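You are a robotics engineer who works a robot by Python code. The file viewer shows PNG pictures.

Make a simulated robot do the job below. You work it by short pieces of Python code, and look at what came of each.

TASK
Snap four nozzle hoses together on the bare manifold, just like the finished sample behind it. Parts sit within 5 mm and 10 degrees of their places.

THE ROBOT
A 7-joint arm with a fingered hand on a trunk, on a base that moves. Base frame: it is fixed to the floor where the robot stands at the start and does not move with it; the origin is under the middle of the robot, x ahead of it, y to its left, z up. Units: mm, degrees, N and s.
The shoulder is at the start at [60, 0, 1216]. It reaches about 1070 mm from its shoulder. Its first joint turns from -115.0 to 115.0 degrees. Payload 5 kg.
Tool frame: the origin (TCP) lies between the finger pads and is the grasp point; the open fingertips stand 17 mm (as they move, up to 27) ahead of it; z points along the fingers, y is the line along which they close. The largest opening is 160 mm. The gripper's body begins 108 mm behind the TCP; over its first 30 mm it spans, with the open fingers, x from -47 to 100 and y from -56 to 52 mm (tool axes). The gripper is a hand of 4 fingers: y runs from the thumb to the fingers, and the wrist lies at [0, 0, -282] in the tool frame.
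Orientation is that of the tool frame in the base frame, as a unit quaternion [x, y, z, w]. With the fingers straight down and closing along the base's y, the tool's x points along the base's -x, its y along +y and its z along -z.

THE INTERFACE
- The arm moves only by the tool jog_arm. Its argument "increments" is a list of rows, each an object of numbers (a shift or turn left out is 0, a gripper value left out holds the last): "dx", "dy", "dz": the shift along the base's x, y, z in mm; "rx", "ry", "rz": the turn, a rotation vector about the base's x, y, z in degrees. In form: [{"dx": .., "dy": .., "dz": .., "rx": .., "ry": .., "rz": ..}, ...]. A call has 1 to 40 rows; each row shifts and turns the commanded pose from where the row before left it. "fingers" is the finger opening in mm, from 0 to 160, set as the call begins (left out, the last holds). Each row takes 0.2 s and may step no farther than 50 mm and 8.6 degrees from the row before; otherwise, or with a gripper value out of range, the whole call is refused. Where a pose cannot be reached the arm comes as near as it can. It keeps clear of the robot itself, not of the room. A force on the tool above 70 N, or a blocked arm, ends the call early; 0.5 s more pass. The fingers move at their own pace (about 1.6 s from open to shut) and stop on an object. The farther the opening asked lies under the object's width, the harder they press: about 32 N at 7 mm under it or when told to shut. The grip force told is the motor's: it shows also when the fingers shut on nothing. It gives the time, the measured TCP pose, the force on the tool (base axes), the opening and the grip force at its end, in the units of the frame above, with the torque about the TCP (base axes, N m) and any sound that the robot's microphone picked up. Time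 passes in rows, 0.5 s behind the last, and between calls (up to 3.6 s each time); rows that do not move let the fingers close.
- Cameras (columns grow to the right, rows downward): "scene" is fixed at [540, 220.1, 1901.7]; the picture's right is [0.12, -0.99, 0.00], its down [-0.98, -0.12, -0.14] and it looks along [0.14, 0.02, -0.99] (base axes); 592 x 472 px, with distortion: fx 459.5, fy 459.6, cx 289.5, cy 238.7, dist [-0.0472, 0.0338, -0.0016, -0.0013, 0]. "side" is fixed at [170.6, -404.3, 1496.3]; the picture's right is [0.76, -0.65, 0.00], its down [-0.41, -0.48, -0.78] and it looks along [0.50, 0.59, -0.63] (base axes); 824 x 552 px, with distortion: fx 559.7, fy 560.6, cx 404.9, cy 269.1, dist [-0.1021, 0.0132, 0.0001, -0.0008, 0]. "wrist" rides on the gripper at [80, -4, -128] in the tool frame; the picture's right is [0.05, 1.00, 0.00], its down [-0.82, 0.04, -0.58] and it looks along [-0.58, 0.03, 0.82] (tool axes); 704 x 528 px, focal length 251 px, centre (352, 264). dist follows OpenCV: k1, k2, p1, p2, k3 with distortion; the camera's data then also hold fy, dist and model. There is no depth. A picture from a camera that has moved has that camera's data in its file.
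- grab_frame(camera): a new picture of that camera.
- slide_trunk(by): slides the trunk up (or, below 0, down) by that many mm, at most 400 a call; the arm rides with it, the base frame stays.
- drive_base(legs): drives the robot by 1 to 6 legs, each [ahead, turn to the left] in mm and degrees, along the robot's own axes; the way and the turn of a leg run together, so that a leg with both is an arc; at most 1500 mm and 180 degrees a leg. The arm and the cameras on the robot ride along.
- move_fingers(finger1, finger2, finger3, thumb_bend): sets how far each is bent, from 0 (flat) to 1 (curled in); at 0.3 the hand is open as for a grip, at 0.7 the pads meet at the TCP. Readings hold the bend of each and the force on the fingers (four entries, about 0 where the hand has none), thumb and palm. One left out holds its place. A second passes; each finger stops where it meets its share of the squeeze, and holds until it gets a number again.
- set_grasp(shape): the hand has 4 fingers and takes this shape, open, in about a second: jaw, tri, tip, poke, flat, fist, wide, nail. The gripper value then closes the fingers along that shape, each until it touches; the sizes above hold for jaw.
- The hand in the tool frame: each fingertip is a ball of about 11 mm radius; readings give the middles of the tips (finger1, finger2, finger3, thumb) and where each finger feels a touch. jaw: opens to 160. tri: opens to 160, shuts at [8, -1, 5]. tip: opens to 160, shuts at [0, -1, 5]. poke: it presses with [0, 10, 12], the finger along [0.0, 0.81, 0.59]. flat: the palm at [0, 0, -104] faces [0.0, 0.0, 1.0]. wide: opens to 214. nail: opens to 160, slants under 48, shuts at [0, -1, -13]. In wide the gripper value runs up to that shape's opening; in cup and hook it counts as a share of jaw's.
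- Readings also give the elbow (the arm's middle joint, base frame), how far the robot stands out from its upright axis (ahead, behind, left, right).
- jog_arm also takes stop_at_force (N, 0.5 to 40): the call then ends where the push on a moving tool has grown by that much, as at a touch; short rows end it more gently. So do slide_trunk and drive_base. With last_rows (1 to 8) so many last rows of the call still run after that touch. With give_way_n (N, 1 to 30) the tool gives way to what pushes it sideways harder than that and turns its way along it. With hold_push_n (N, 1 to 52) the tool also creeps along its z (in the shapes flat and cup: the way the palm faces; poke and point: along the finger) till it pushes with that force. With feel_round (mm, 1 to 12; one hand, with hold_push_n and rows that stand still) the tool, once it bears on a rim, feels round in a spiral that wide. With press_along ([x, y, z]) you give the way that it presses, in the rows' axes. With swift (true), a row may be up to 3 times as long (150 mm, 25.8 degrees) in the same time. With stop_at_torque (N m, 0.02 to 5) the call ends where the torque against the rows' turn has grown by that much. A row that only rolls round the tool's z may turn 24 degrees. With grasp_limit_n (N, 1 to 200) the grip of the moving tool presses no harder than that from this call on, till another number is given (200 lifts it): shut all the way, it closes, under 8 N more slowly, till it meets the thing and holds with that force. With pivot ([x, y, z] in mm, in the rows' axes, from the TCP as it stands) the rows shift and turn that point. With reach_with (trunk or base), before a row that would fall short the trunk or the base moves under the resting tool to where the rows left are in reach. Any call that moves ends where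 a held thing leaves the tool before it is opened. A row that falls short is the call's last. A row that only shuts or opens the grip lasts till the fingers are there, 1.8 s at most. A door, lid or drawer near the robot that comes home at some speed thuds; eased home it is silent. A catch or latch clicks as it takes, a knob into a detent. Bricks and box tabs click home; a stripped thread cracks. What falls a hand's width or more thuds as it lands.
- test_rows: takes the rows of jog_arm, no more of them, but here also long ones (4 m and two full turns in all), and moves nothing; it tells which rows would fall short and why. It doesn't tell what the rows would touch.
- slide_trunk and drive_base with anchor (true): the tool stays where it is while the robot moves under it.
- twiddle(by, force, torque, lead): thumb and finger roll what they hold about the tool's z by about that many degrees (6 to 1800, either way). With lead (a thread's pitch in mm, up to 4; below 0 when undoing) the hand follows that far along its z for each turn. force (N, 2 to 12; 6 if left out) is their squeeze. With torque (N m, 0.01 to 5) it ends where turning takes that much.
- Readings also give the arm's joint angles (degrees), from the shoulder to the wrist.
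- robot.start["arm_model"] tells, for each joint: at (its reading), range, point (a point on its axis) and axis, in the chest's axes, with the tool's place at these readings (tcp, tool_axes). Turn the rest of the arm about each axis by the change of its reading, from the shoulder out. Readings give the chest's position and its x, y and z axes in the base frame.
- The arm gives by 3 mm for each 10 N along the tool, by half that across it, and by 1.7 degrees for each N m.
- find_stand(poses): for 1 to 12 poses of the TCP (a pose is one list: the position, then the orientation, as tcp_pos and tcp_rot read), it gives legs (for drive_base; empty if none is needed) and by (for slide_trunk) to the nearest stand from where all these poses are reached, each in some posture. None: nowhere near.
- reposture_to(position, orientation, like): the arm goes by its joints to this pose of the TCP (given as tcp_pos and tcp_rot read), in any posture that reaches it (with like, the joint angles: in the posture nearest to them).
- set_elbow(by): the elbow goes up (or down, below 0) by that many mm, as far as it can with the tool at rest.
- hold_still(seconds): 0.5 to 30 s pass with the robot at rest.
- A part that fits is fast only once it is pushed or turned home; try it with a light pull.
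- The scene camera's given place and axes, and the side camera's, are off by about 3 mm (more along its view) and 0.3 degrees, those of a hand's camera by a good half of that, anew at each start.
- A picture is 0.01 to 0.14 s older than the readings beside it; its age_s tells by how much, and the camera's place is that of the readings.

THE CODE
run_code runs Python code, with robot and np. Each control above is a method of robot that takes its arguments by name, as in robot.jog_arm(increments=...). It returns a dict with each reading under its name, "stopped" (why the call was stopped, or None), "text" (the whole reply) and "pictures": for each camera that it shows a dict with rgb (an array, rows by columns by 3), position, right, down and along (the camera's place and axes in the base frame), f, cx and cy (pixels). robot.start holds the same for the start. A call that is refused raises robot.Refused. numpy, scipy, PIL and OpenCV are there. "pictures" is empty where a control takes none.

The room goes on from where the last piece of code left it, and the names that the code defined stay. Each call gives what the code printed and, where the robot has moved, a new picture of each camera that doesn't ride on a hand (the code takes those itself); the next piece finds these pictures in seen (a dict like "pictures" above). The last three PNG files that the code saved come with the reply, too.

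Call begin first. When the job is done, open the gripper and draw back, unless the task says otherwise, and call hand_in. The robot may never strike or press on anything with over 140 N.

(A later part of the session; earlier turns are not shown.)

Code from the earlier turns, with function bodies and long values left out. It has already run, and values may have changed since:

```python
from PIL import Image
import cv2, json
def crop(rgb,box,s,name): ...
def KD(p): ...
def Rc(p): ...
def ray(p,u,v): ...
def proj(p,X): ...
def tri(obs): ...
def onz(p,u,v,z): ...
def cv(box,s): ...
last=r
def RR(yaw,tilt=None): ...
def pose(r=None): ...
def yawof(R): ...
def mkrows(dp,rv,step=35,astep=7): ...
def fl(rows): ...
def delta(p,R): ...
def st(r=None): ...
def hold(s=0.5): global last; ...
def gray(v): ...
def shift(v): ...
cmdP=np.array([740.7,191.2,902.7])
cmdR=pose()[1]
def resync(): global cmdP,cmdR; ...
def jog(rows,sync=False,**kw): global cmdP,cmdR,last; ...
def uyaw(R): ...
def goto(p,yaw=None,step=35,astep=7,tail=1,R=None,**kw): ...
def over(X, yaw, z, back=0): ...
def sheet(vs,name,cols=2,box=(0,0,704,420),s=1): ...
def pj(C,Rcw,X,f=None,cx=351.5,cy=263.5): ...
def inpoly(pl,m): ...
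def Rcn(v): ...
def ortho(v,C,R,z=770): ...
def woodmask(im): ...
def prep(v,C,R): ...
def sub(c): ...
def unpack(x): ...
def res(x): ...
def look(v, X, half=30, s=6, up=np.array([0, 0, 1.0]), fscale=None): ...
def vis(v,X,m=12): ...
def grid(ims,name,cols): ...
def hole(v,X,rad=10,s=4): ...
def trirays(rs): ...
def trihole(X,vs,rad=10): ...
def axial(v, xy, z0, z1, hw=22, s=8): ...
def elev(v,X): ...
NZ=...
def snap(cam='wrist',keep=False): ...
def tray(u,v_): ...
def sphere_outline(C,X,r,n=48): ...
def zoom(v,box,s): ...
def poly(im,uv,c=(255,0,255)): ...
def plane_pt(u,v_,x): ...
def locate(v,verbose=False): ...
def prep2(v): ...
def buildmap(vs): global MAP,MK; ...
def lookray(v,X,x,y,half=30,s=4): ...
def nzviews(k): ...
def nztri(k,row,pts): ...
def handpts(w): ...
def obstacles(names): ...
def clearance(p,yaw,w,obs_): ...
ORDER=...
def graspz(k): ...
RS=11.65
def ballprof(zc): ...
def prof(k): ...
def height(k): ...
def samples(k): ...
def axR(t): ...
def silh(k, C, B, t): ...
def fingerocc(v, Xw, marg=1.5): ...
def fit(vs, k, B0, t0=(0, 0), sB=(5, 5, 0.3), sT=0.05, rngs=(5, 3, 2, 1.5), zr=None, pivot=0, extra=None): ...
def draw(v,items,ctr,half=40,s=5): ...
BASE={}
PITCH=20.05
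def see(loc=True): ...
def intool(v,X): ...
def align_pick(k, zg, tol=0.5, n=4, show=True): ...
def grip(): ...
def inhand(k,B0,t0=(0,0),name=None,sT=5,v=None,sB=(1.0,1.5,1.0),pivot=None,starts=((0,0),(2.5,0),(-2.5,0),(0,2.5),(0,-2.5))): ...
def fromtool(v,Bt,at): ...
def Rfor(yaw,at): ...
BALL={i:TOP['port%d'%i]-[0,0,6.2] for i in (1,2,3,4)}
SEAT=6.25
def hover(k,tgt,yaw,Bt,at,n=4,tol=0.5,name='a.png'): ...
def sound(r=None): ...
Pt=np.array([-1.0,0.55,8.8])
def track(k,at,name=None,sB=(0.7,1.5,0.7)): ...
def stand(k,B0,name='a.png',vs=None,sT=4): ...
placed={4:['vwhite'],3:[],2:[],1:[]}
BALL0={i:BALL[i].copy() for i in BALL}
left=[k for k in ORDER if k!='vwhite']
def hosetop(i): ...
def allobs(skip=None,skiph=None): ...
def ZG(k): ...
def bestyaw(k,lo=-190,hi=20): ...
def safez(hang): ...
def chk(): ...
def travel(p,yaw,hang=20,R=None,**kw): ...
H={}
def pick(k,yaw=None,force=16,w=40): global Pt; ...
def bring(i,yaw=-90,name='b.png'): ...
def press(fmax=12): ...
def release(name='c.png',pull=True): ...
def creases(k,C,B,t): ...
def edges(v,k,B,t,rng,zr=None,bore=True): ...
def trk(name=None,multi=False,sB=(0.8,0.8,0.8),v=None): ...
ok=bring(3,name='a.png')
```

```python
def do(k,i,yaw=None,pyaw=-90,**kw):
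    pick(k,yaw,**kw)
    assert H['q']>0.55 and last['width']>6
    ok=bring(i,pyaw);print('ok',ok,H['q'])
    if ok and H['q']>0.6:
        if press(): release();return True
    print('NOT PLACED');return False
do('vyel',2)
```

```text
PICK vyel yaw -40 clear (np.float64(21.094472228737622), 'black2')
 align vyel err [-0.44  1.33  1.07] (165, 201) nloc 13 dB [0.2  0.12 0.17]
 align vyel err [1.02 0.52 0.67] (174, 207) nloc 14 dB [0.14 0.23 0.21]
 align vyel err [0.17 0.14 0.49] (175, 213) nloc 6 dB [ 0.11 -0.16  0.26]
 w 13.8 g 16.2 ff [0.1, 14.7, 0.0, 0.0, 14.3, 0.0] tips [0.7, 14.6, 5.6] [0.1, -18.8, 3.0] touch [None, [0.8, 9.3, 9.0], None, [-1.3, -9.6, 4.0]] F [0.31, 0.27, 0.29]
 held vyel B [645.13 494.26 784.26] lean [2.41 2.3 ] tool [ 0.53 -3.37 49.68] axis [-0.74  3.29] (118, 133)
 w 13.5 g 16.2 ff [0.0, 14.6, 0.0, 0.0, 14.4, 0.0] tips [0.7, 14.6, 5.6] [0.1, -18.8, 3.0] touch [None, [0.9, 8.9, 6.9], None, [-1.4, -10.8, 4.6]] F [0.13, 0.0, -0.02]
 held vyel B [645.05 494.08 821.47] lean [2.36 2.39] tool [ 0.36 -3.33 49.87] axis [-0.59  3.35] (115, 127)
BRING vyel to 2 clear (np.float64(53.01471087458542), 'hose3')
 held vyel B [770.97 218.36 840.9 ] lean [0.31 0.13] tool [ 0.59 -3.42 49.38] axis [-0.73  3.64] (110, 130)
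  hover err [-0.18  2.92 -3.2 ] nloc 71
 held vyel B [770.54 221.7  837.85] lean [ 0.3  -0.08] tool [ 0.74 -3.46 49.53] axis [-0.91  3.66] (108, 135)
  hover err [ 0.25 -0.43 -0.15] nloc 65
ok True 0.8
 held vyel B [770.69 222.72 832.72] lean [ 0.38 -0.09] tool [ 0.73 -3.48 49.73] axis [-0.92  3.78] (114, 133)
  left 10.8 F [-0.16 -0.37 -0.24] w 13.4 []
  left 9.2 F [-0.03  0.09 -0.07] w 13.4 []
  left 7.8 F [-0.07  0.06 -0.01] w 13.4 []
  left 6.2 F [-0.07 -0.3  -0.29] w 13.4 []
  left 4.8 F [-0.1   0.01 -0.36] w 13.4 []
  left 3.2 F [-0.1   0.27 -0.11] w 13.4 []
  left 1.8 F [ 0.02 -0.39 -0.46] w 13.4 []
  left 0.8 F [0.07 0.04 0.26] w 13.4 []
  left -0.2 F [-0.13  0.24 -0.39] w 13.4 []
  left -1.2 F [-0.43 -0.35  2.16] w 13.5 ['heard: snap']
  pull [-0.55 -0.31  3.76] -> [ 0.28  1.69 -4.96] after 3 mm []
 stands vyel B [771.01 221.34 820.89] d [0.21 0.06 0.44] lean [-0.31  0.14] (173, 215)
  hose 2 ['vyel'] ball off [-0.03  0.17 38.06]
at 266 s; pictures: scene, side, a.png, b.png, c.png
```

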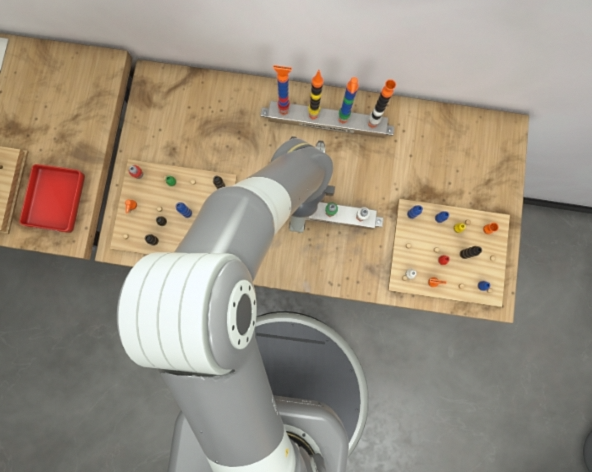

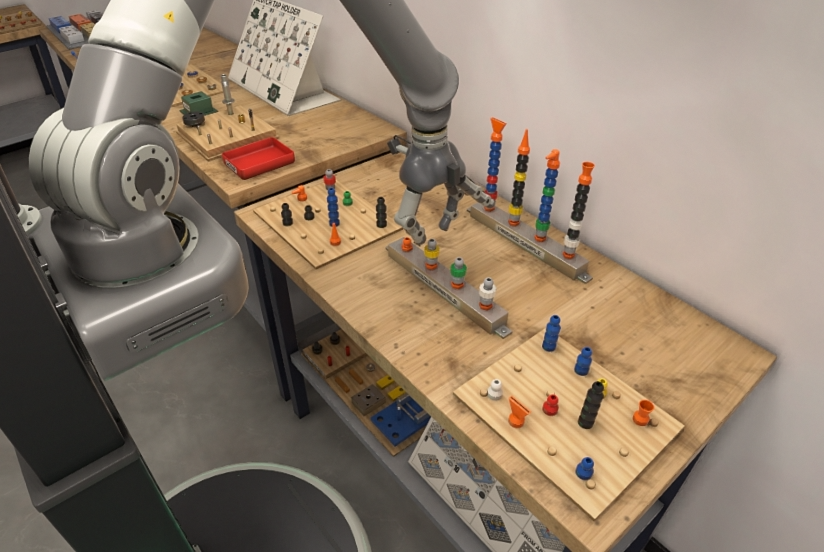

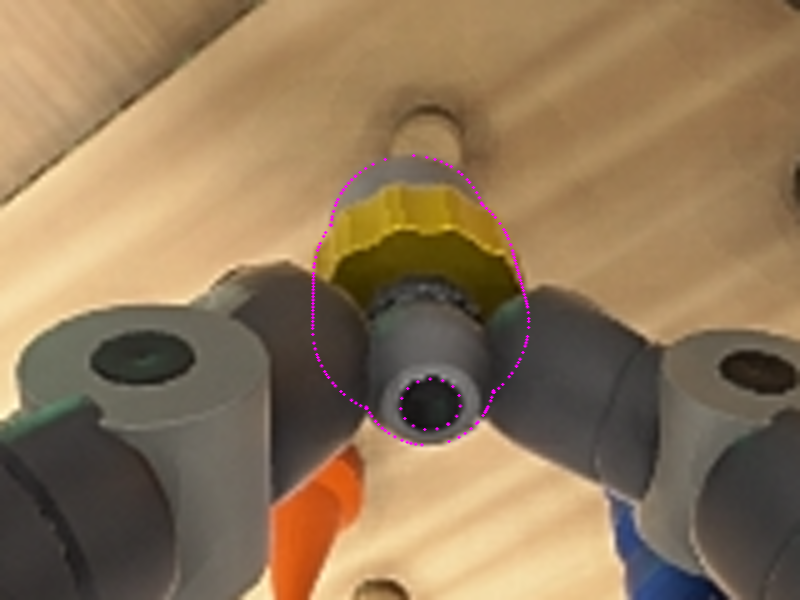

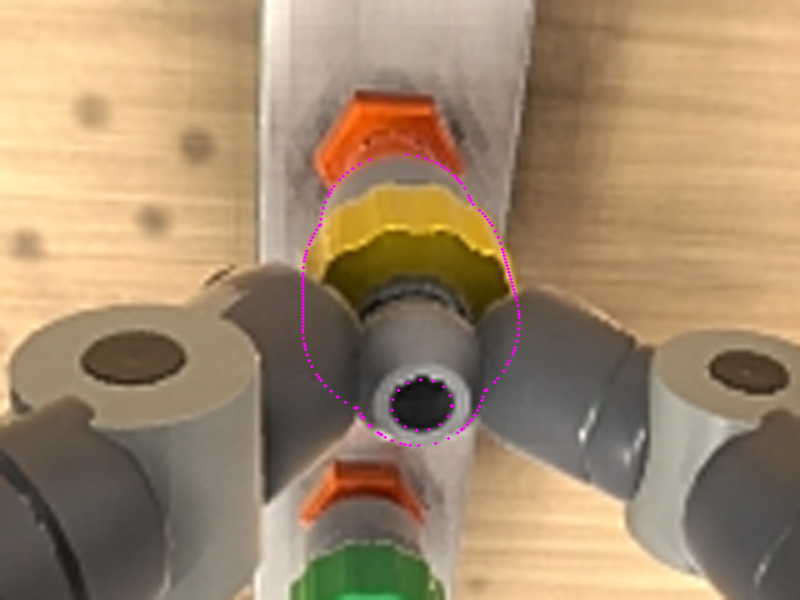

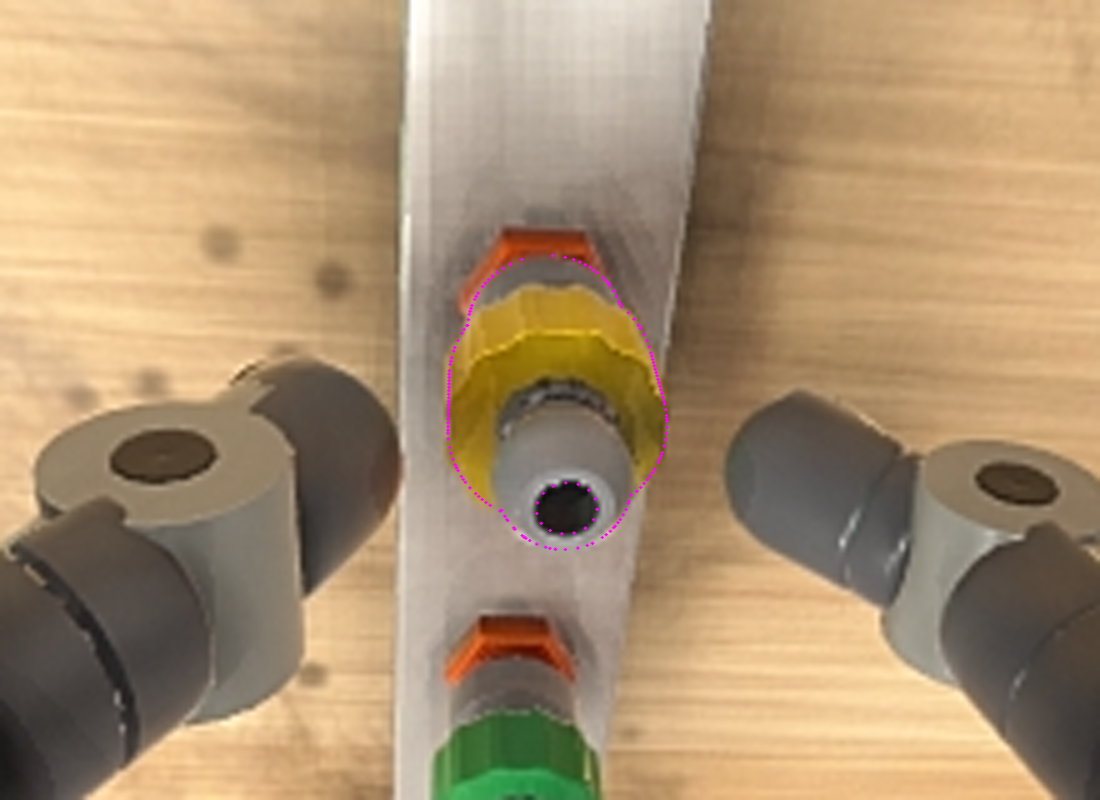

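```python
y,c=bestyaw('vred');print(y,c)
d=BASE['vred']+[0,0,130]-cmdP
r=robot.test_rows(increments=fl([dict(dx=d[0],dy=d[1],dz=d[2],rz=y+90),dict(dz=-80)]));print(r['text'])
if 'short' not in r['text'] or 'no row' in r['text'].lower(): do('vred',1)
```

```text
-60 31.07605424845793
every row is in reach
fingertips at the last pose, as now bent (base frame): [[903.0, 720.0, 854.0], [837.0, 647.0, 828.0], [931.0, 667.0, 853.0], [783.0, 615.0, 827.0]]
PICK vred yaw -60 clear (np.float64(31.07605424845793), 'elbow')
 align vred err [0.32 1.86 0.6 ] (168, 206) nloc 58 dB [ 0.07 -0.36 -0.02]
 align vred err [-0.77 -0.    0.77] (176, 209) nloc 59 dB [ 0.01 -0.37  0.01]
 align vred err [-0.08  0.02  0.88] (173, 213) nloc 46 dB [ 0.4  -0.34  0.1 ]
 align vred err [-0.2  -0.22 -0.08] (166, 212) nloc 46 dB [ 0.22 -0.35  0.22]
 w 14.1 g 15.5 ff [0.0, 15.1, 0.0, 0.0, 13.7, 0.1] tips [-0.5, 13.9, 6.3] [-0.1, -20.0, 3.4] touch [None, [-1.0, 8.0, 7.8], None, [1.2, -11.2, 3.6]] F [0.62, 0.36, 0.64]
 held vred B [808.75 631.39 783.95] lean [2.44 0.66] tool [ 0.39 -3.8  50.52] axis [-0.96  2.63] (109, 128)
 w 14.1 g 15.5 ff [0.0, 14.6, 0.1, 0.2, 14.1, 0.0] tips [-0.5, 13.9, 6.3] [-0.1, -20.0, 3.4] touch [None, [-0.5, 8.3, 6.5], None, [0.8, -10.9, 4.2]] F [0.08, -0.19, -0.3]
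 held vred B [807.81 631.7  821.96] lean [3.11 1.19] tool [ 0.64 -4.32 49.93] axis [-0.86  3.42] (117, 134)
BRING vred to 1 clear (np.float64(53.77083720874717), 'hose2')
 held vred B [771.44 295.3  840.5 ] lean [ 0.1  -0.03] tool [ 0.64 -4.21 50.1 ] axis [-1.3   3.35] (112, 139)
  hover err [ 0.96  1.12 -2.8 ] nloc 64
 held vred B [772.63 295.99 837.95] lean [ 0.16 -0.07] tool [ 0.64 -4.27 50.13] axis [-1.29  3.41] (109, 135)
  hover err [-0.24  0.43 -0.25] nloc 62
ok True 0.8074074074074075
 held vred B [772.8  294.49 832.71] lean [ 0.38 -0.19] tool [ 0.69 -4.4  50.31] axis [-1.43  3.64] (108, 136)
  left 10.8 F [-0.04 -0.03 -0.01] w 14.1 []
  left 9.2 F [-0.21  0.27 -0.72] w 14.1 []
  left 7.8 F [-0.11  0.13  0.26] w 14.1 []
  left 6.2 F [-0.2   0.38 -0.08] w 14.1 []
  left 4.8 F [-0.03  0.03 -0.01] w 14.1 []
  left 3.2 F [ 0.07 -0.05 -0.12] w 14.1 []
  left 1.8 F [-0.25 -0.07 -0.17] w 14.1 []
  left 0.8 F [-0.34 -0.21 -0.1 ] w 13.8 []
  left -0.2 F [-0.29  0.1  -0.03] w 13.8 []
  left -1.2 F [-0.33  0.13 -0.23] w 13.8 []
  left -2.2 F [-3.65 -2.3   4.88] w 13.8 ['heard: snap']
  pull [-3.77 -2.71  4.89] -> [-2.06 -2.48 -1.87] after 3 mm []
Traceback (most recent call last):
  File "code34", line 5, in <module>
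    if 'short' not in r['text'] or 'no row' in r['text'].lower(): do('vred',1)
                                                                  ~~^^^^^^^^^^
  File "code33", line 7, in do
    if press(): release();return True
                ~~~~~~~^^
  File "code30", line 78, in release
    assert f[2]<-2 and not sound()
           ^^^^^^^^^^^^^^^^^^^^^^^
AssertionError
at 303 s; pictures: scene, side, a.png, b.png
```

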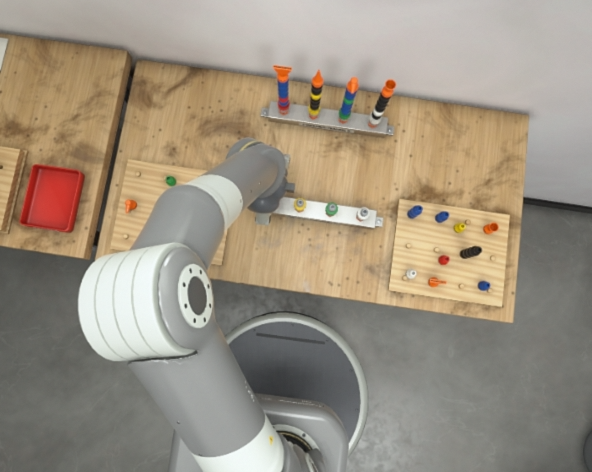

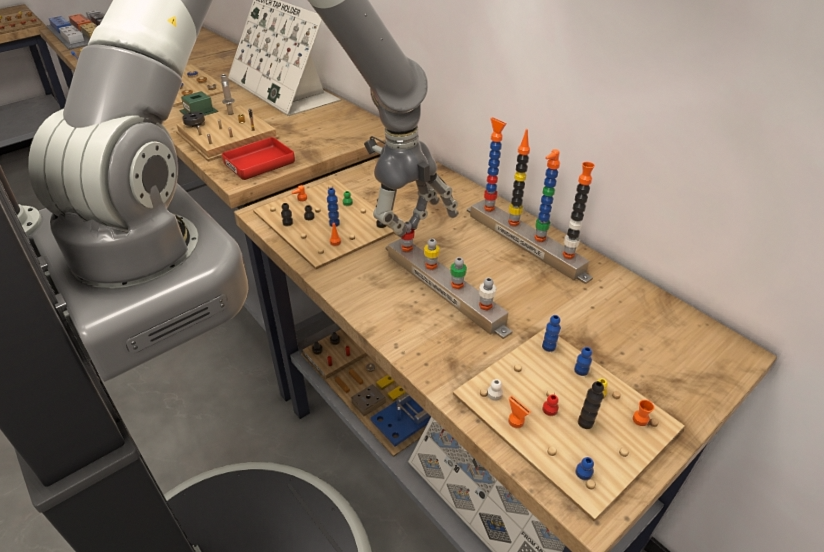

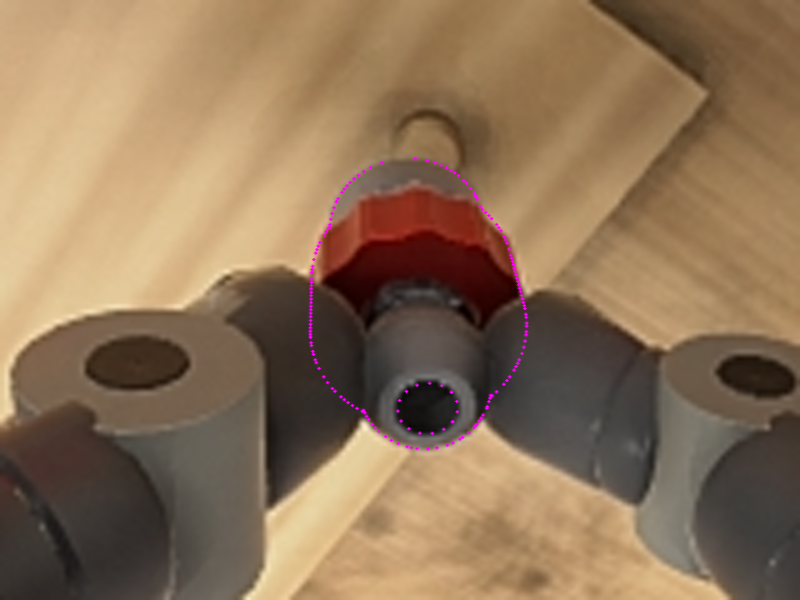

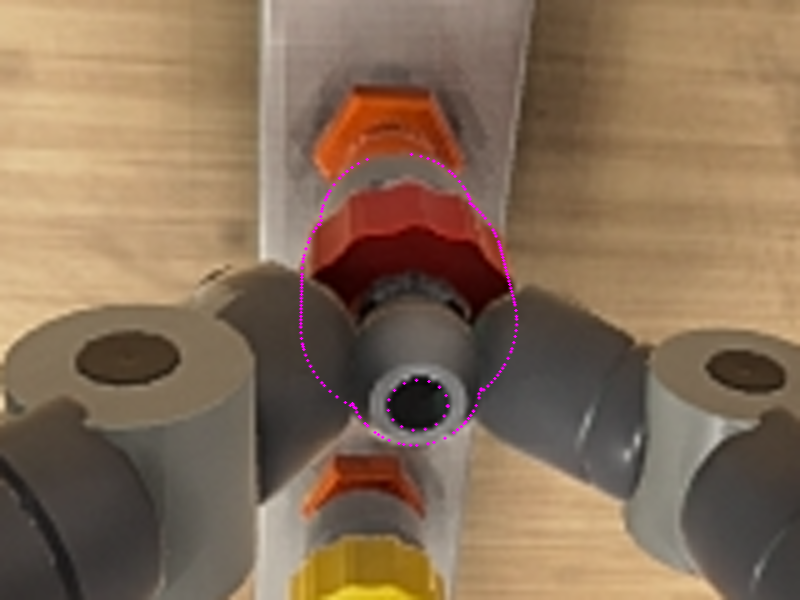

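```python
def release(name='c.png',pull=True):
    k,i=H['k'],H['i']
    if pull:
        jog([{},{},{}]);f0=np.array(last['mean force']);ss=[]
        for n in range(6):
            jog([dict(dz=1),{},{},{}]);f=np.array(last['mean force']);ss+=sound()
            if f[2]<-3: break
        print('  pull',f0,'->',f,'after',n+1,'mm',ss)
        jog([dict(dz=-min(n+1,1.5)),{}])
        assert f[2]<-2.5 and not ss
    jog([{}]*6,fingers=40)
    v,B,t=stand(k,BALL[i]-[0,0,SEAT],name)
    placed[i].append(k);H['Bs']=B
    if k not in NZ: BALL[i]=np.r_[(B+axR(t)[:,2]*(height(k)-6.2))[:2],BALL[i][2]-SEAT+height(k)-6.2]
    print('  hose',i,placed[i],'ball off',BALL[i]-BALL0[i])
    goto(cmdP+[0,0,max(25,height(k)-ZG(k)+30)],R=cmdR,step=10);chk()
release()
def survey(z,specs=((0,-45),(0,45),(-180,0))):
    vs=[]
    for yaw,dy in specs:
        p=over([770,184+dy,z-70],yaw,z,back=10);travel(p,yaw,fingers=120);vs.append(see())
    return vs
def measure(vs):
    for i in (1,2,3,4):
        z=BALL0[i][2]-SEAT
        for k in placed[i]:
            B0=np.r_[BALL0[i][:2],z];top=B0+[0,0,height(k)];z+=height(k)-6.2-SEAT
            if k!=placed[i][-1]: continue
            vv=[v for v in vs if vis(v,top,8)]
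            if not vv: print(i,k,'unseen');continue
            B,t,q=fit(vv,k,B0,sB=(2,2,2),sT=3,rngs=(3,2,1.5),zr=(0,12) if k=='flat' else None)
            print(i,k,'base off',B-B0,'lean',t,'top off',B+axR(t)[:,2]*height(k)-top,q,len(vv))
vs=survey(940);measure(vs);sheet(vs,'a.png')
```

```text
pull [-2.72 -0.78  2.36] -> [-2.75 -0.86 -4.05] after 4 mm []
 stands vred B [772.25 296.5  821.47] d [-0.14  0.08  1.02] lean [0.16 0.12] (179, 214)
  hose 1 ['vred'] ball off [-0.02  0.17 38.06]
1 vred base off [ 0.28 -0.15  0.36] lean [-0.44 -0.1 ] top off [-0.1  -0.24  0.35] (204, 227) 1
2 vyel base off [ 0.21 -0.09  0.24] lean [-0.44  0.14] top off [-0.18  0.03  0.24] (372, 432) 2
3 vgreen base off [0.01 0.26 0.27] lean [-0.11 -0.22] top off [-0.09  0.07  0.27] (360, 437) 2
4 vwhite base off [-0.89  0.06  2.23] lean [-0.41  0.67] top off [-1.26  0.65  2.22] (193, 219) 1
at 325 s; pictures: scene, side, c.png, a.png
```

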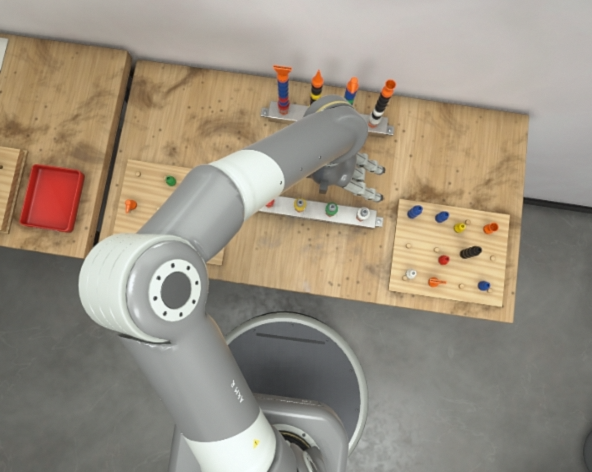

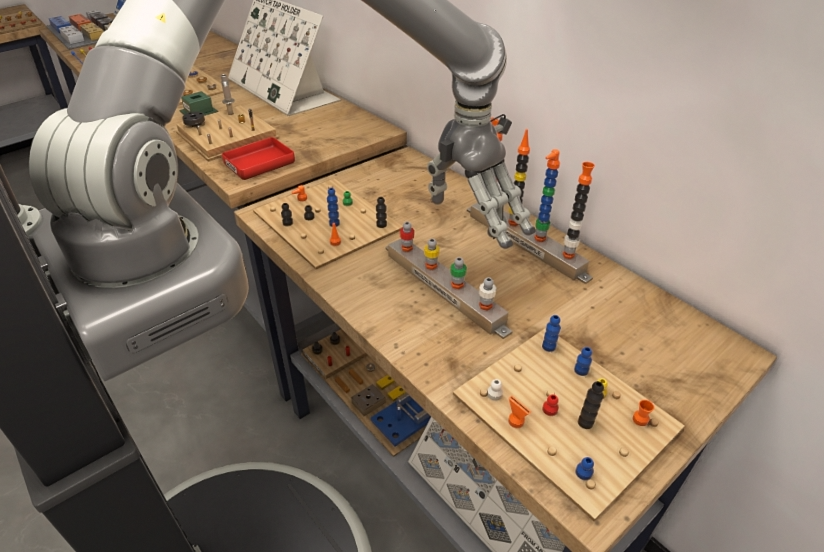

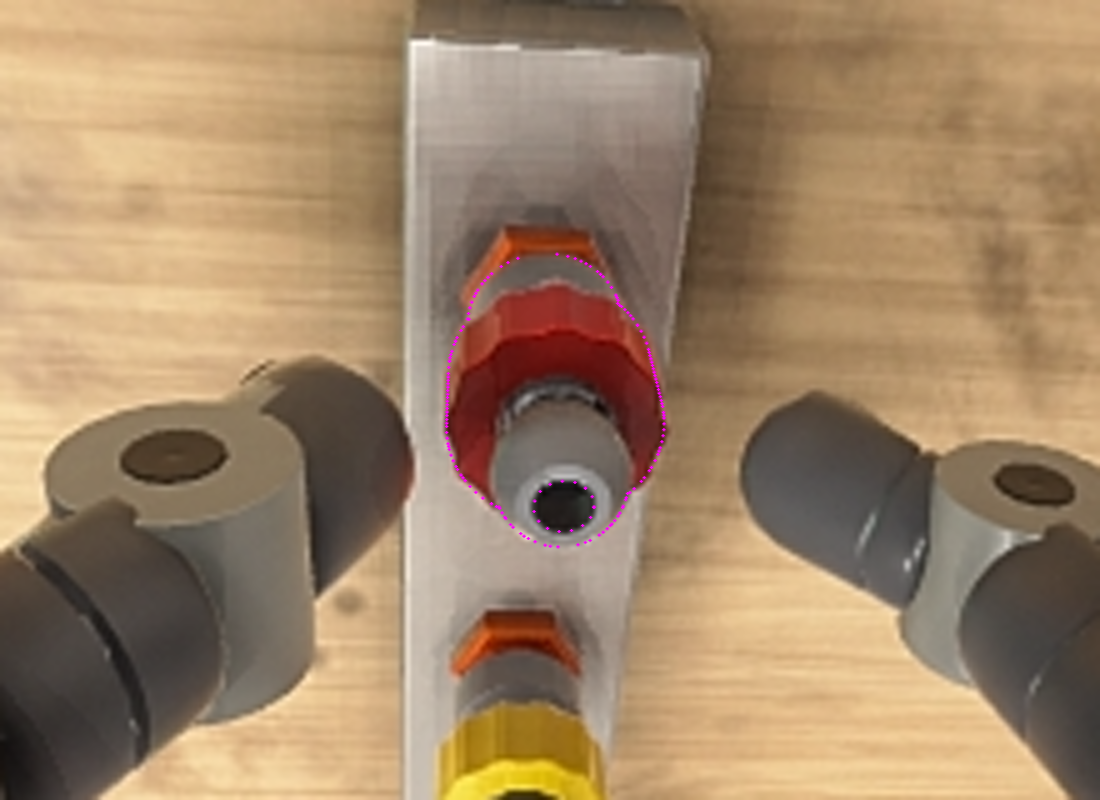

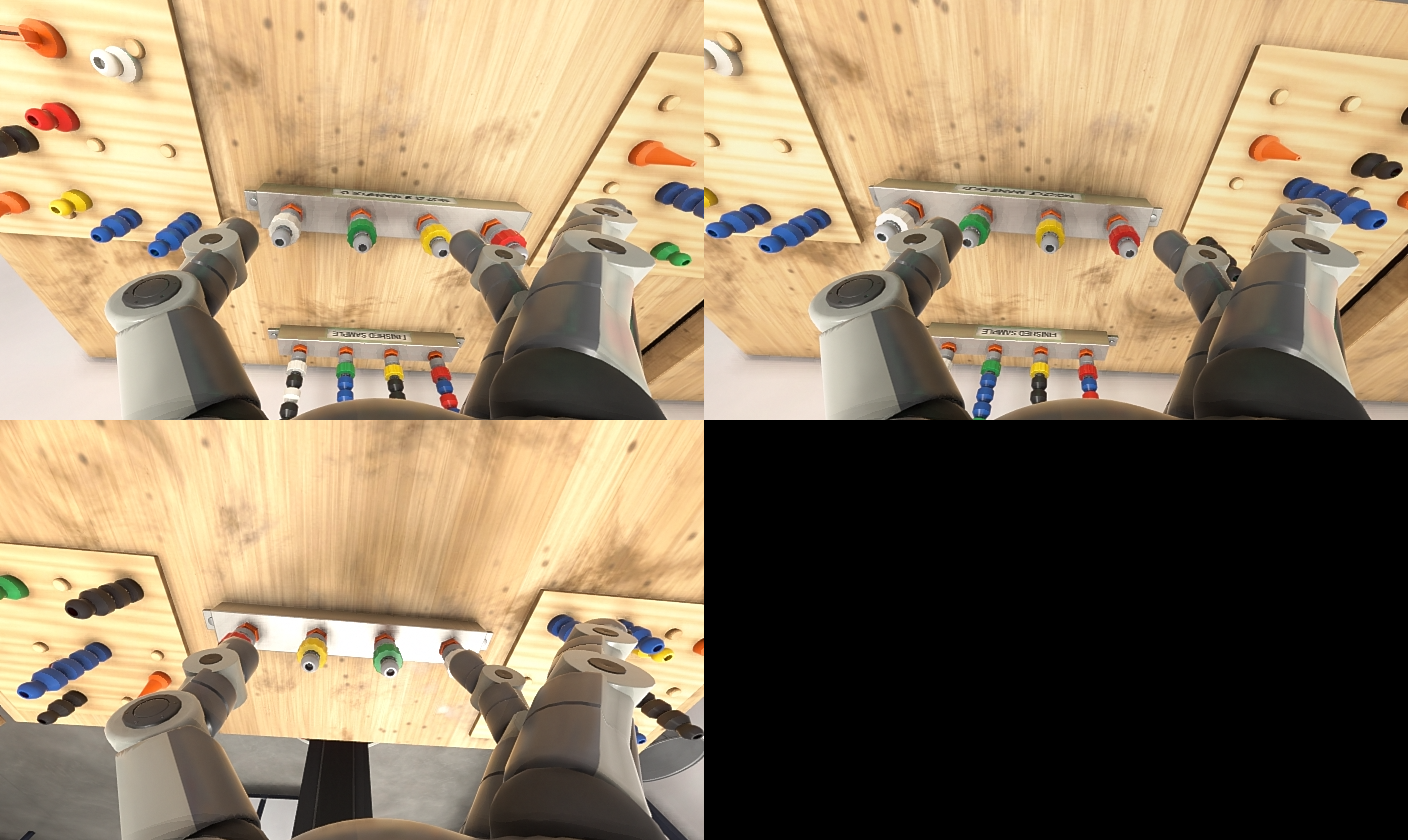

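```python
for i in BALL: BALL[i][:2]=BALL0[i][:2];BALL[i][2]=BALL0[i][2]+38.2
pick('blue3');ok=bring(3);print(ok,H['q'])
```

```text
PICK blue3 yaw -90 clear (np.float64(52.44186885494834), 'blue2')
 align blue3 err [-0.26  4.15  1.02] (185, 206) nloc 71 dB [ 0.04 -0.    0.08]
 align blue3 err [-0.93  0.01 -0.41] (183, 207) nloc 68 dB [0.03 0.01 0.06]
 align blue3 err [ 0.67 -0.54  1.17] (195, 223) nloc 58 dB [-0.03  0.09  0.11]
 align blue3 err [-0.66 -0.74 -1.04] (198, 224) nloc 58 dB [-0.01  0.07  0.15]
 align blue3 err [0.26 0.48 0.3 ] (198, 224) nloc 59 dB [0.01 0.07 0.18]
 w 13.3 g 15.9 ff [0.1, 13.5, 0.0, 0.0, 13.0, 0.1] tips [-0.5, 15.9, 6.0] [0.3, -18.0, 4.0] touch [None, [-0.3, 7.7, 6.5], None, [1.2, -9.0, 4.3]] F [0.02, 0.16, 0.4]
 held blue3 B [790.74 -56.88 784.87] lean [ 3.04 -0.07] tool [ 0.81 -3.55 67.18] axis [-0.33  3.07] (123, 145)
 w 13.3 g 15.8 ff [0.0, 13.6, 0.0, 0.1, 13.6, 0.1] tips [0.1, 15.3, 5.8] [0.3, -18.0, 4.0] touch [None, [-1.0, 7.9, 6.3], None, [0.8, -9.0, 3.3]] F [0.03, 0.38, 0.13]
 held blue3 B [790.31 -57.69 821.85] lean [ 3.32 -0.19] tool [ 0.9  -3.86 67.15] axis [-0.45  3.34] (126, 143)
BRING blue3 to 3 clear (np.float64(70.4947239986295), 'hose4')
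 held blue3 B [769.07 139.64 879.41] lean [0.04 2.49] tool [-2.24 -3.67 67.14] axis [2.12 3.22] (110, 131)
  hover err [-0.07  6.55 -3.51] nloc 80
 held blue3 B [769.77 145.12 876.55] lean [-0.25  0.54] tool [-2.26 -3.63 67.04] axis [2.19 3.2 ] (109, 132)
  hover err [-0.78  1.08 -0.65] nloc 76
 held blue3 B [768.47 146.21 876.33] lean [-0.23  0.55] tool [-2.32 -3.65 67.09] axis [2.23 3.2 ] (108, 131)
  hover err [ 0.52 -0.02 -0.43] nloc 81
True 0.8244274809160306
at 345 s; pictures: scene, side, a.png, b.png
```

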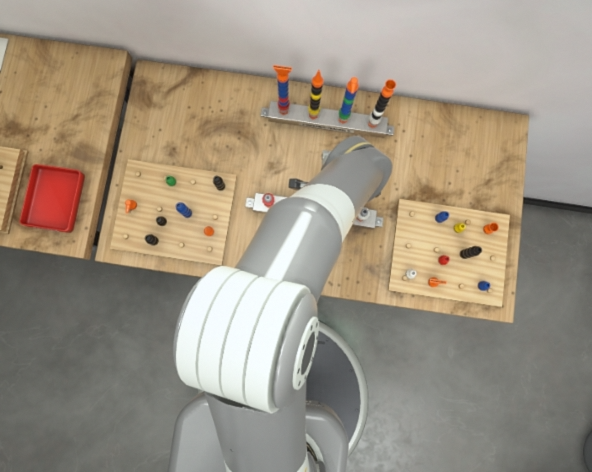

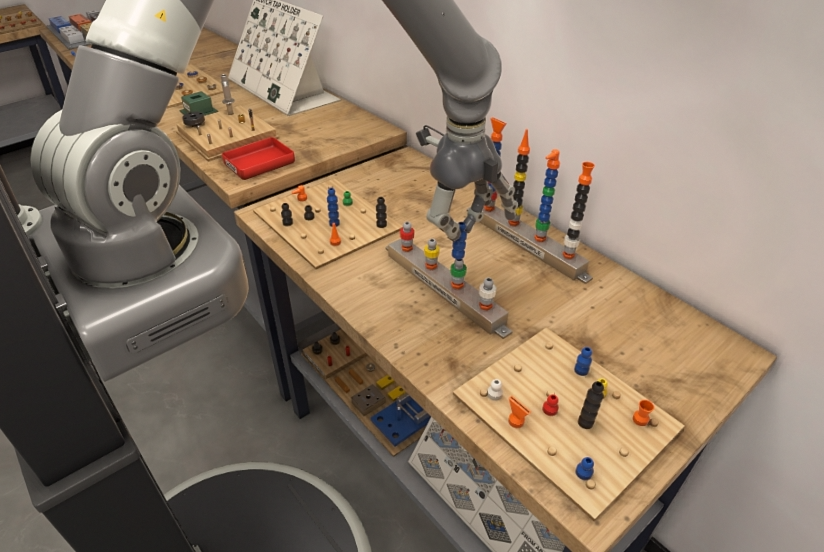

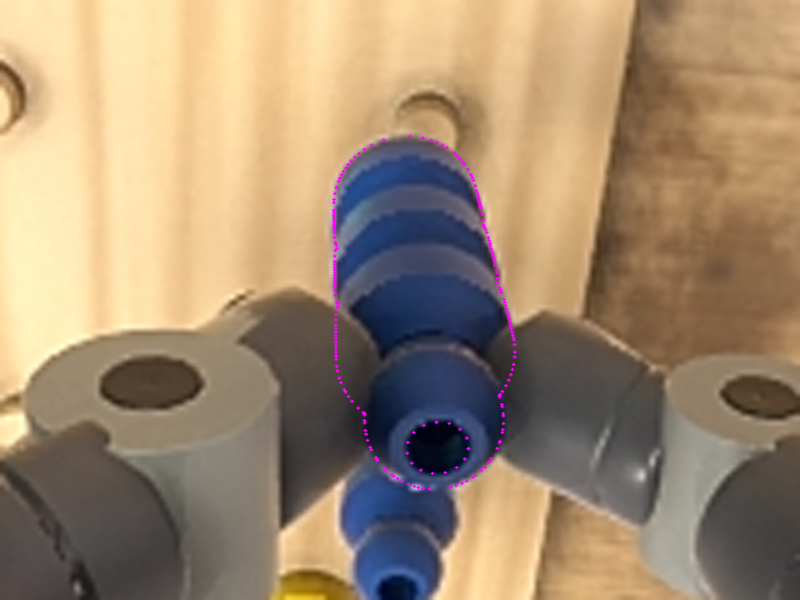

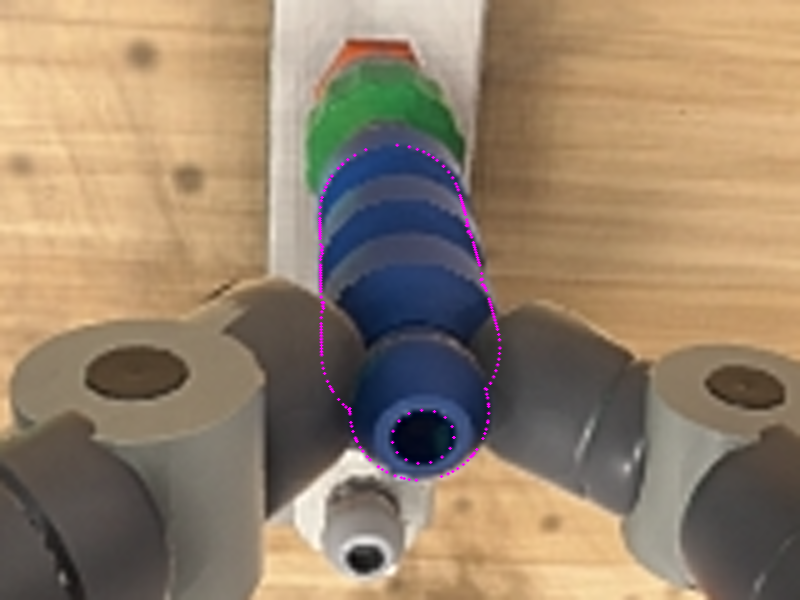

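```python
def creases(k,C,B,t):
    if k[0]=='v': cs=[(14.1,17.5),(14.1,32.3)]
    elif k in NZ: cs=[(RS,11)]
    else: cs=[(RS,11+PITCH*i) for i in range(int(k[-1]))]
    A=axR(t);c=A.T@(C-B);ph=np.arctan2(c[1],c[0])+np.radians(np.linspace(-60,60,18))
    e=np.c_[np.cos(ph),np.sin(ph),0*ph]
    return np.vstack([e*r+[0,0,z] for r,z in cs]),np.vstack([e for _ in cs])
H['at']=np.array([np.radians(-.45),np.radians(3.3),-1.]);H['at']/=np.linalg.norm(H['at'])
v,B,t=trk('a.png');v,B,t=trk(multi=True)
ok=bring(3);print(ok,H['q'])
```

```text
held blue3 B [768.22 149.79 876.31] lean [ 0.02 -2.37] tool [ 1.26 -3.93 67.22] axis [-0.69  3.44] (177, 193)
 held blue3 B [768.15 149.8  876.25] lean [ 0.   -2.37] tool [ 1.27 -3.93 67.25] axis [-0.69  3.44] (176, 193)
BRING blue3 to 3 clear (np.float64(70.4947239986295), 'hose4')
 held blue3 B [769.23 142.25 879.67] lean [0.13 0.52] tool [ 1.13 -3.91 67.3 ] axis [-0.58  3.43] (162, 193)
  hover err [-0.23  3.94 -3.77] nloc 74
 held blue3 B [769.08 146.24 875.55] lean [0.04 0.46] tool [ 1.17 -3.9  67.26] axis [-0.62  3.41] (166, 191)
  hover err [-0.09 -0.05  0.35] nloc 79
True 0.8691099476439791
at 349 s; pictures: scene, side, a.png, b.png
```

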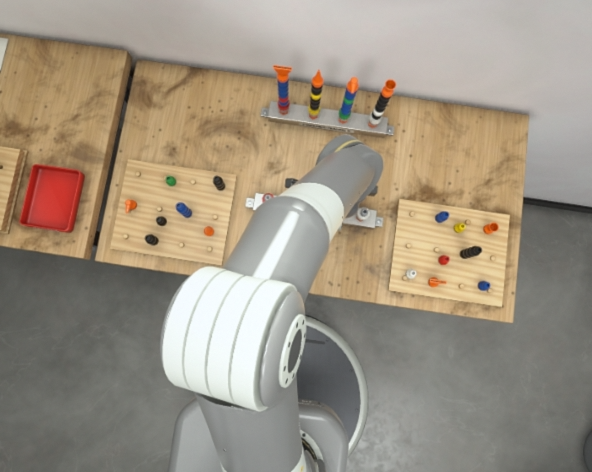

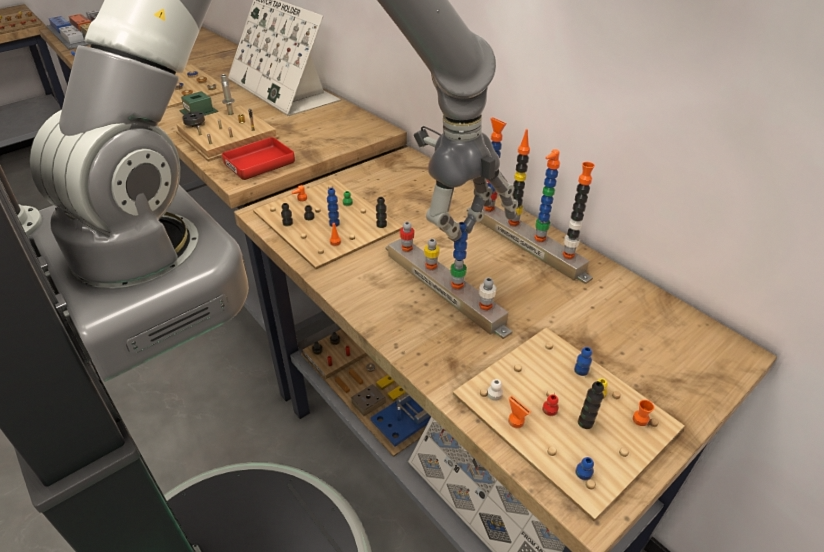

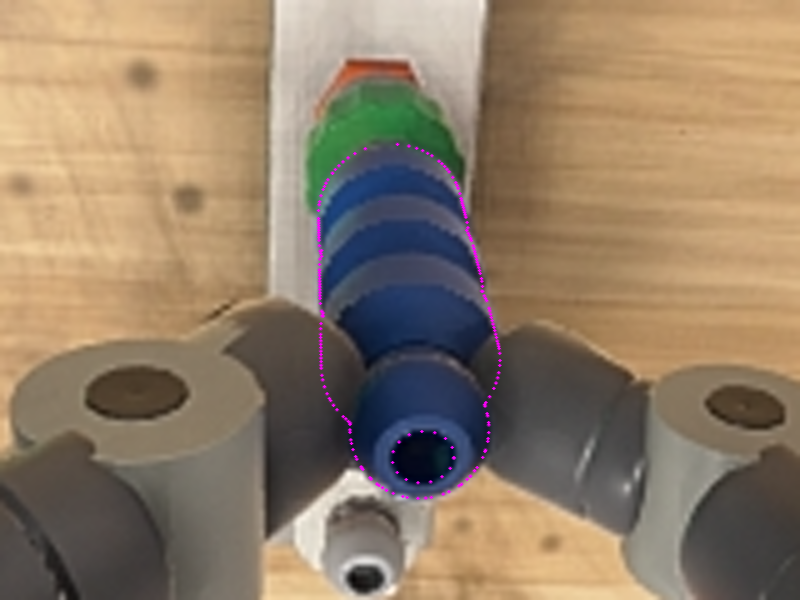

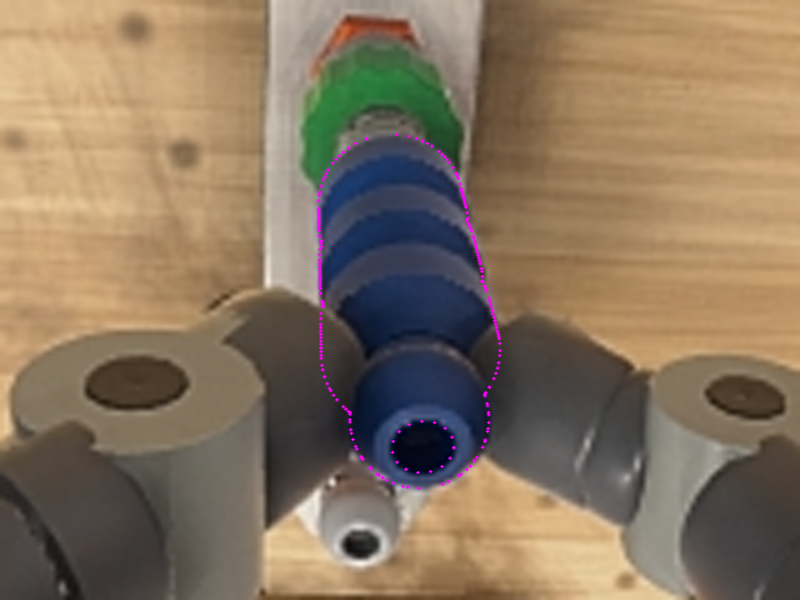

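```python
if press(): release()
def do(k,i,yaw=None,pyaw=-90,**kw):
    pick(k,yaw,**kw);a0=H['at'].copy()
    assert H['q']>0.55 and last['width']>6
    ok=bring(i,pyaw);dv=np.degrees(np.linalg.norm(H['at']-a0));print('ok',ok,H['q'],'axis change',dv)
    if ok and H['q']>0.6 and dv<1.6:
        if press(): release();return True
    print('NOT PLACED');return False
```

```text
held blue3 B [769.4  146.52 870.71] lean [0.11 0.43] tool [ 1.15 -3.94 67.38] axis [-0.65  3.45] (170, 191)
  left 10.7 F [-0.11  0.04 -0.02] w 13.3 []
  left 9.2 F [ 0.01  0.21 -0.08] w 13.3 []
  left 7.7 F [-0.22  0.34 -0.16] w 13.4 []
  left 6.2 F [-0.02  0.24  0.2 ] w 13.4 []
  left 4.7 F [-0.05  0.15 -0.12] w 13.4 []
  left 3.2 F [-0.34  0.17 -0.11] w 13.4 []
  left 1.7 F [-0.52  0.14 -0.01] w 13.4 []
  left 0.7 F [-0.12  0.35 -0.01] w 13.4 []
  left -0.3 F [-1.21  0.14 -0.78] w 13.4 ['heard: snap']
  pull [-1.3  -0.07 -1.41] -> [-0.67 -0.39 -5.1 ] after 2 mm []
 stands blue3 B [768.81 146.81 859.44] d [-0.18  0.62  0.79] lean [-0.04  0.11] (250, 279)
  hose 3 ['vgreen', 'blue3'] ball off [-0.23  0.74 98.36]
at 364 s; pictures: scene, side, c.png
```

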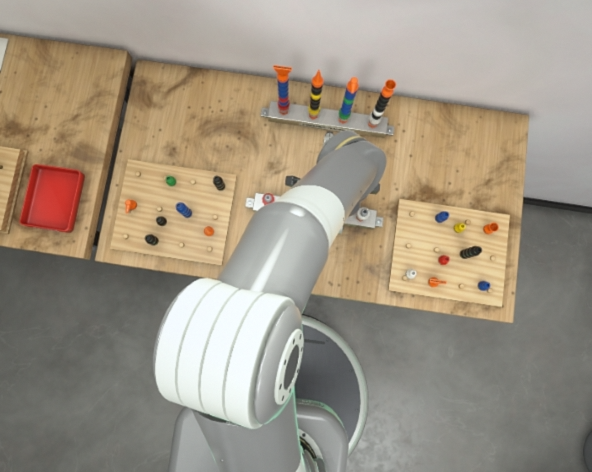

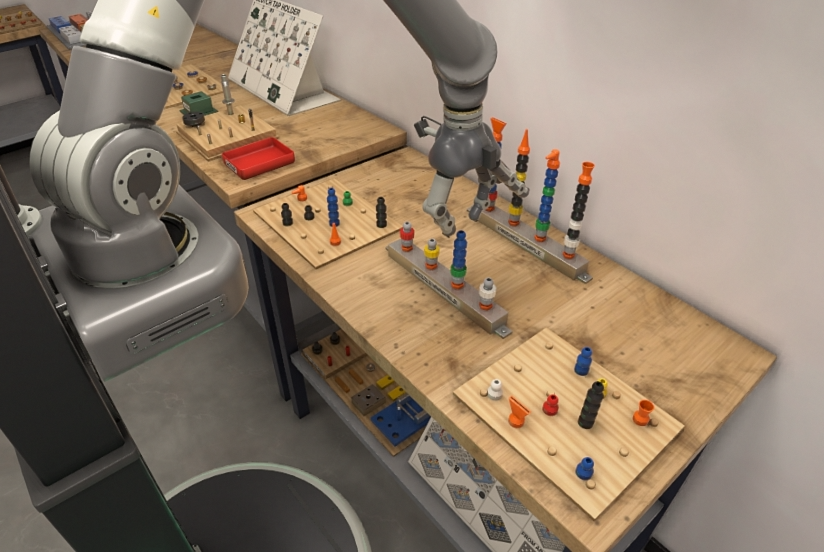

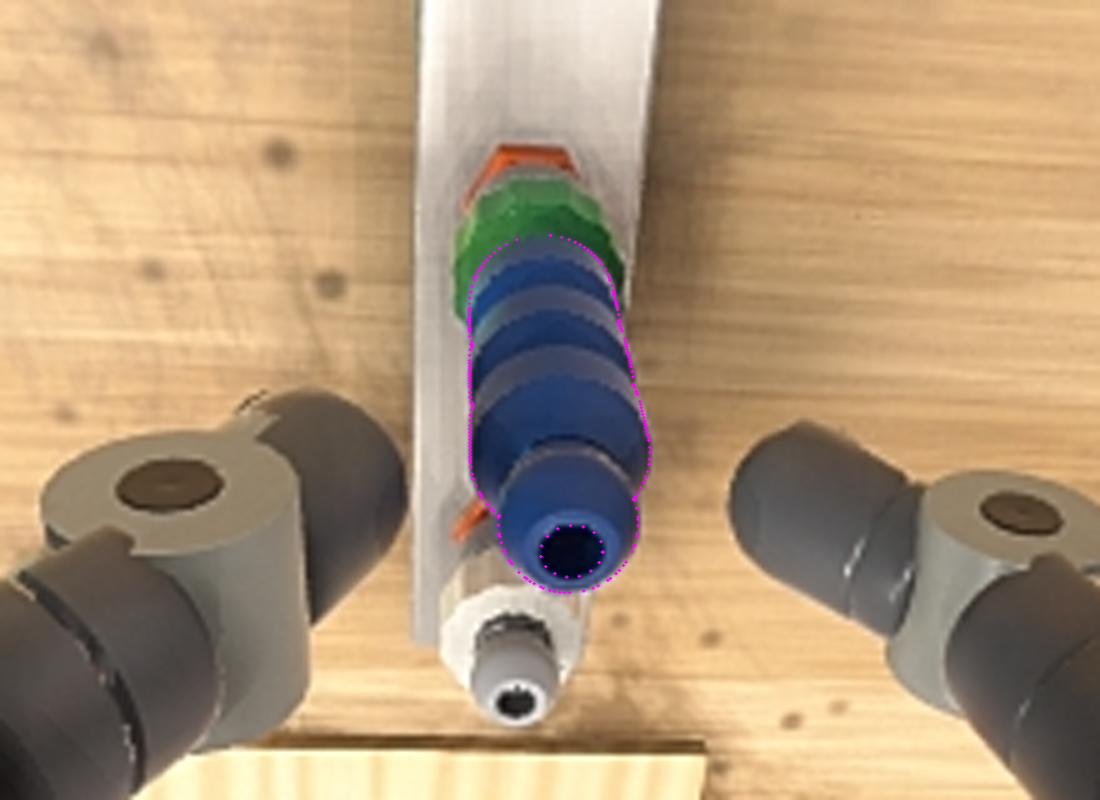

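```python
def stand(k,B0,name='a.png',vs=None,sT=4):
    v=see();B,t,q=fit(vs+[v] if vs else v,k,B0+[0,0,0.1],sB=(0.5,0.5,0.25),sT=sT,pivot=SEAT,rngs=(2.5,1.5,1.5),zr=(0,12) if k=='flat' else None)
    print(' stands',k,'B',B,'d',B-B0,'lean',t,q)
    if name: Image.fromarray(draw(v,[(k,B,t)],B+[0,0,height(k)/2],(80,60),5)).save(name)
    return v,B,t
BALL[3][:2]=BALL0[3][:2]
do('black3',2)
```

```text
PICK black3 yaw -90 clear (np.float64(47.01501069693761), 'blue4')
 align black3 err [0.02 3.   1.18] (238, 259) nloc 77 dB [-0.43 -0.3   0.36]
 align black3 err [ 0.27  0.12 -0.2 ] (237, 260) nloc 79 dB [-0.36 -0.28  0.35]
 align black3 err [-1.06  0.34  1.18] (257, 275) nloc 58 dB [-0.38 -0.19  0.61]
 align black3 err [-0.08 -0.12 -0.7 ] (253, 276) nloc 60 dB [-0.33 -0.24  0.5 ]
 w 12.2 g 15.6 ff [0.0, 14.0, 0.0, 0.0, 13.7, 0.0] tips [0.2, 14.4, 5.4] [0.2, -19.2, 4.3] touch [None, [-1.7, 8.6, 5.9], None, [0.2, -9.4, 4.0]] F [0.1, 0.29, 0.16]
 held black3 B [802.48 423.11 784.39] lean [ 2.68 -0.47] tool [ 0.05 -3.86 68.19] axis [-0.66  2.9 ] (171, 195)
 w 12.1 g 15.9 ff [0.1, 14.1, 0.0, 0.0, 14.2, 0.1] tips [0.2, 14.4, 5.4] [0.2, -19.2, 4.3] touch [None, [-0.9, 8.5, 6.3], None, [-0.3, -8.3, 3.3]] F [0.1, -0.16, -0.05]
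 held black3 B [802.08 422.74 822.28] lean [ 3.19 -0.2 ] tool [ 0.05 -4.43 67.71] axis [-0.36  3.41] (182, 195)
BRING black3 to 2 clear (np.float64(53.80955566381624), 'hose3')
 held black3 B [771.32 217.48 877.88] lean [-0.1   0.17] tool [ 0.03 -4.44 67.78] axis [-0.54  3.35] (165, 194)
  hover err [-0.53  3.79 -1.98] nloc 71
 held black3 B [771.51 221.31 875.69] lean [-0.17  0.22] tool [-0.08 -4.44 67.88] axis [-0.49  3.34] (164, 194)
  hover err [-0.71 -0.03  0.21] nloc 66
 held black3 B [769.86 221.26 876.51] lean [-0.14  0.27] tool [-0.07 -4.47 67.81] axis [-0.45  3.4 ] (162, 192)
  hover err [ 0.93  0.02 -0.61] nloc 70
 held black3 B [771.1  221.63 875.35] lean [-0.13  0.25] tool [-0.05 -4.43 67.79] axis [-0.46  3.35] (166, 193)
  hover err [-0.31 -0.36  0.55] nloc 73
ok True 0.8601036269430051 axis change 0.11200526039790672
 held black3 B [770.18 220.83 871.19] lean [-0.12  0.22] tool [-0.05 -4.45 67.86] axis [-0.49  3.38] (162, 193)
  left 10.8 F [0.07 0.35 0.04] w 11.5 []
  left 9.2 F [ 0.21  0.27 -0.3 ] w 11.5 []
  left 7.8 F [ 0.09 -0.07  0.08] w 11.5 []
  left 6.2 F [-0.18  0.28 -0.12] w 11.5 []
  left 4.8 F [-0.02 -0.03  0.01] w 11.5 []
  left 3.2 F [-0.26  0.19 -0.02] w 11.5 []
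  left 1.8 F [-0.1   0.1  -0.03] w 11.5 []
  left 0.8 F [-0.39  0.3  -0.34] w 11.5 []
  left -0.2 F [ 0.13 -0.34 -0.04] w 11.5 []
  left -1.2 F [-0.35  0.21 -0.18] w 11.5 []
  left -2.2 F [ 0.42 -1.03  1.79] w 11.7 ['heard: snap']
  pull [ 0.44 -1.7   2.08] -> [ 0.35 -1.21 -5.17] after 3 mm []
 stands black3 B [770.66 221.34 858.87] d [-0.13  0.06  0.22] lean [0.02 0.17] (242, 279)
  hose 2 ['vyel', 'black3'] ball off [-0.11  0.26 98.36]
at 405 s; pictures: scene, side, a.png, b.png, c.png
```

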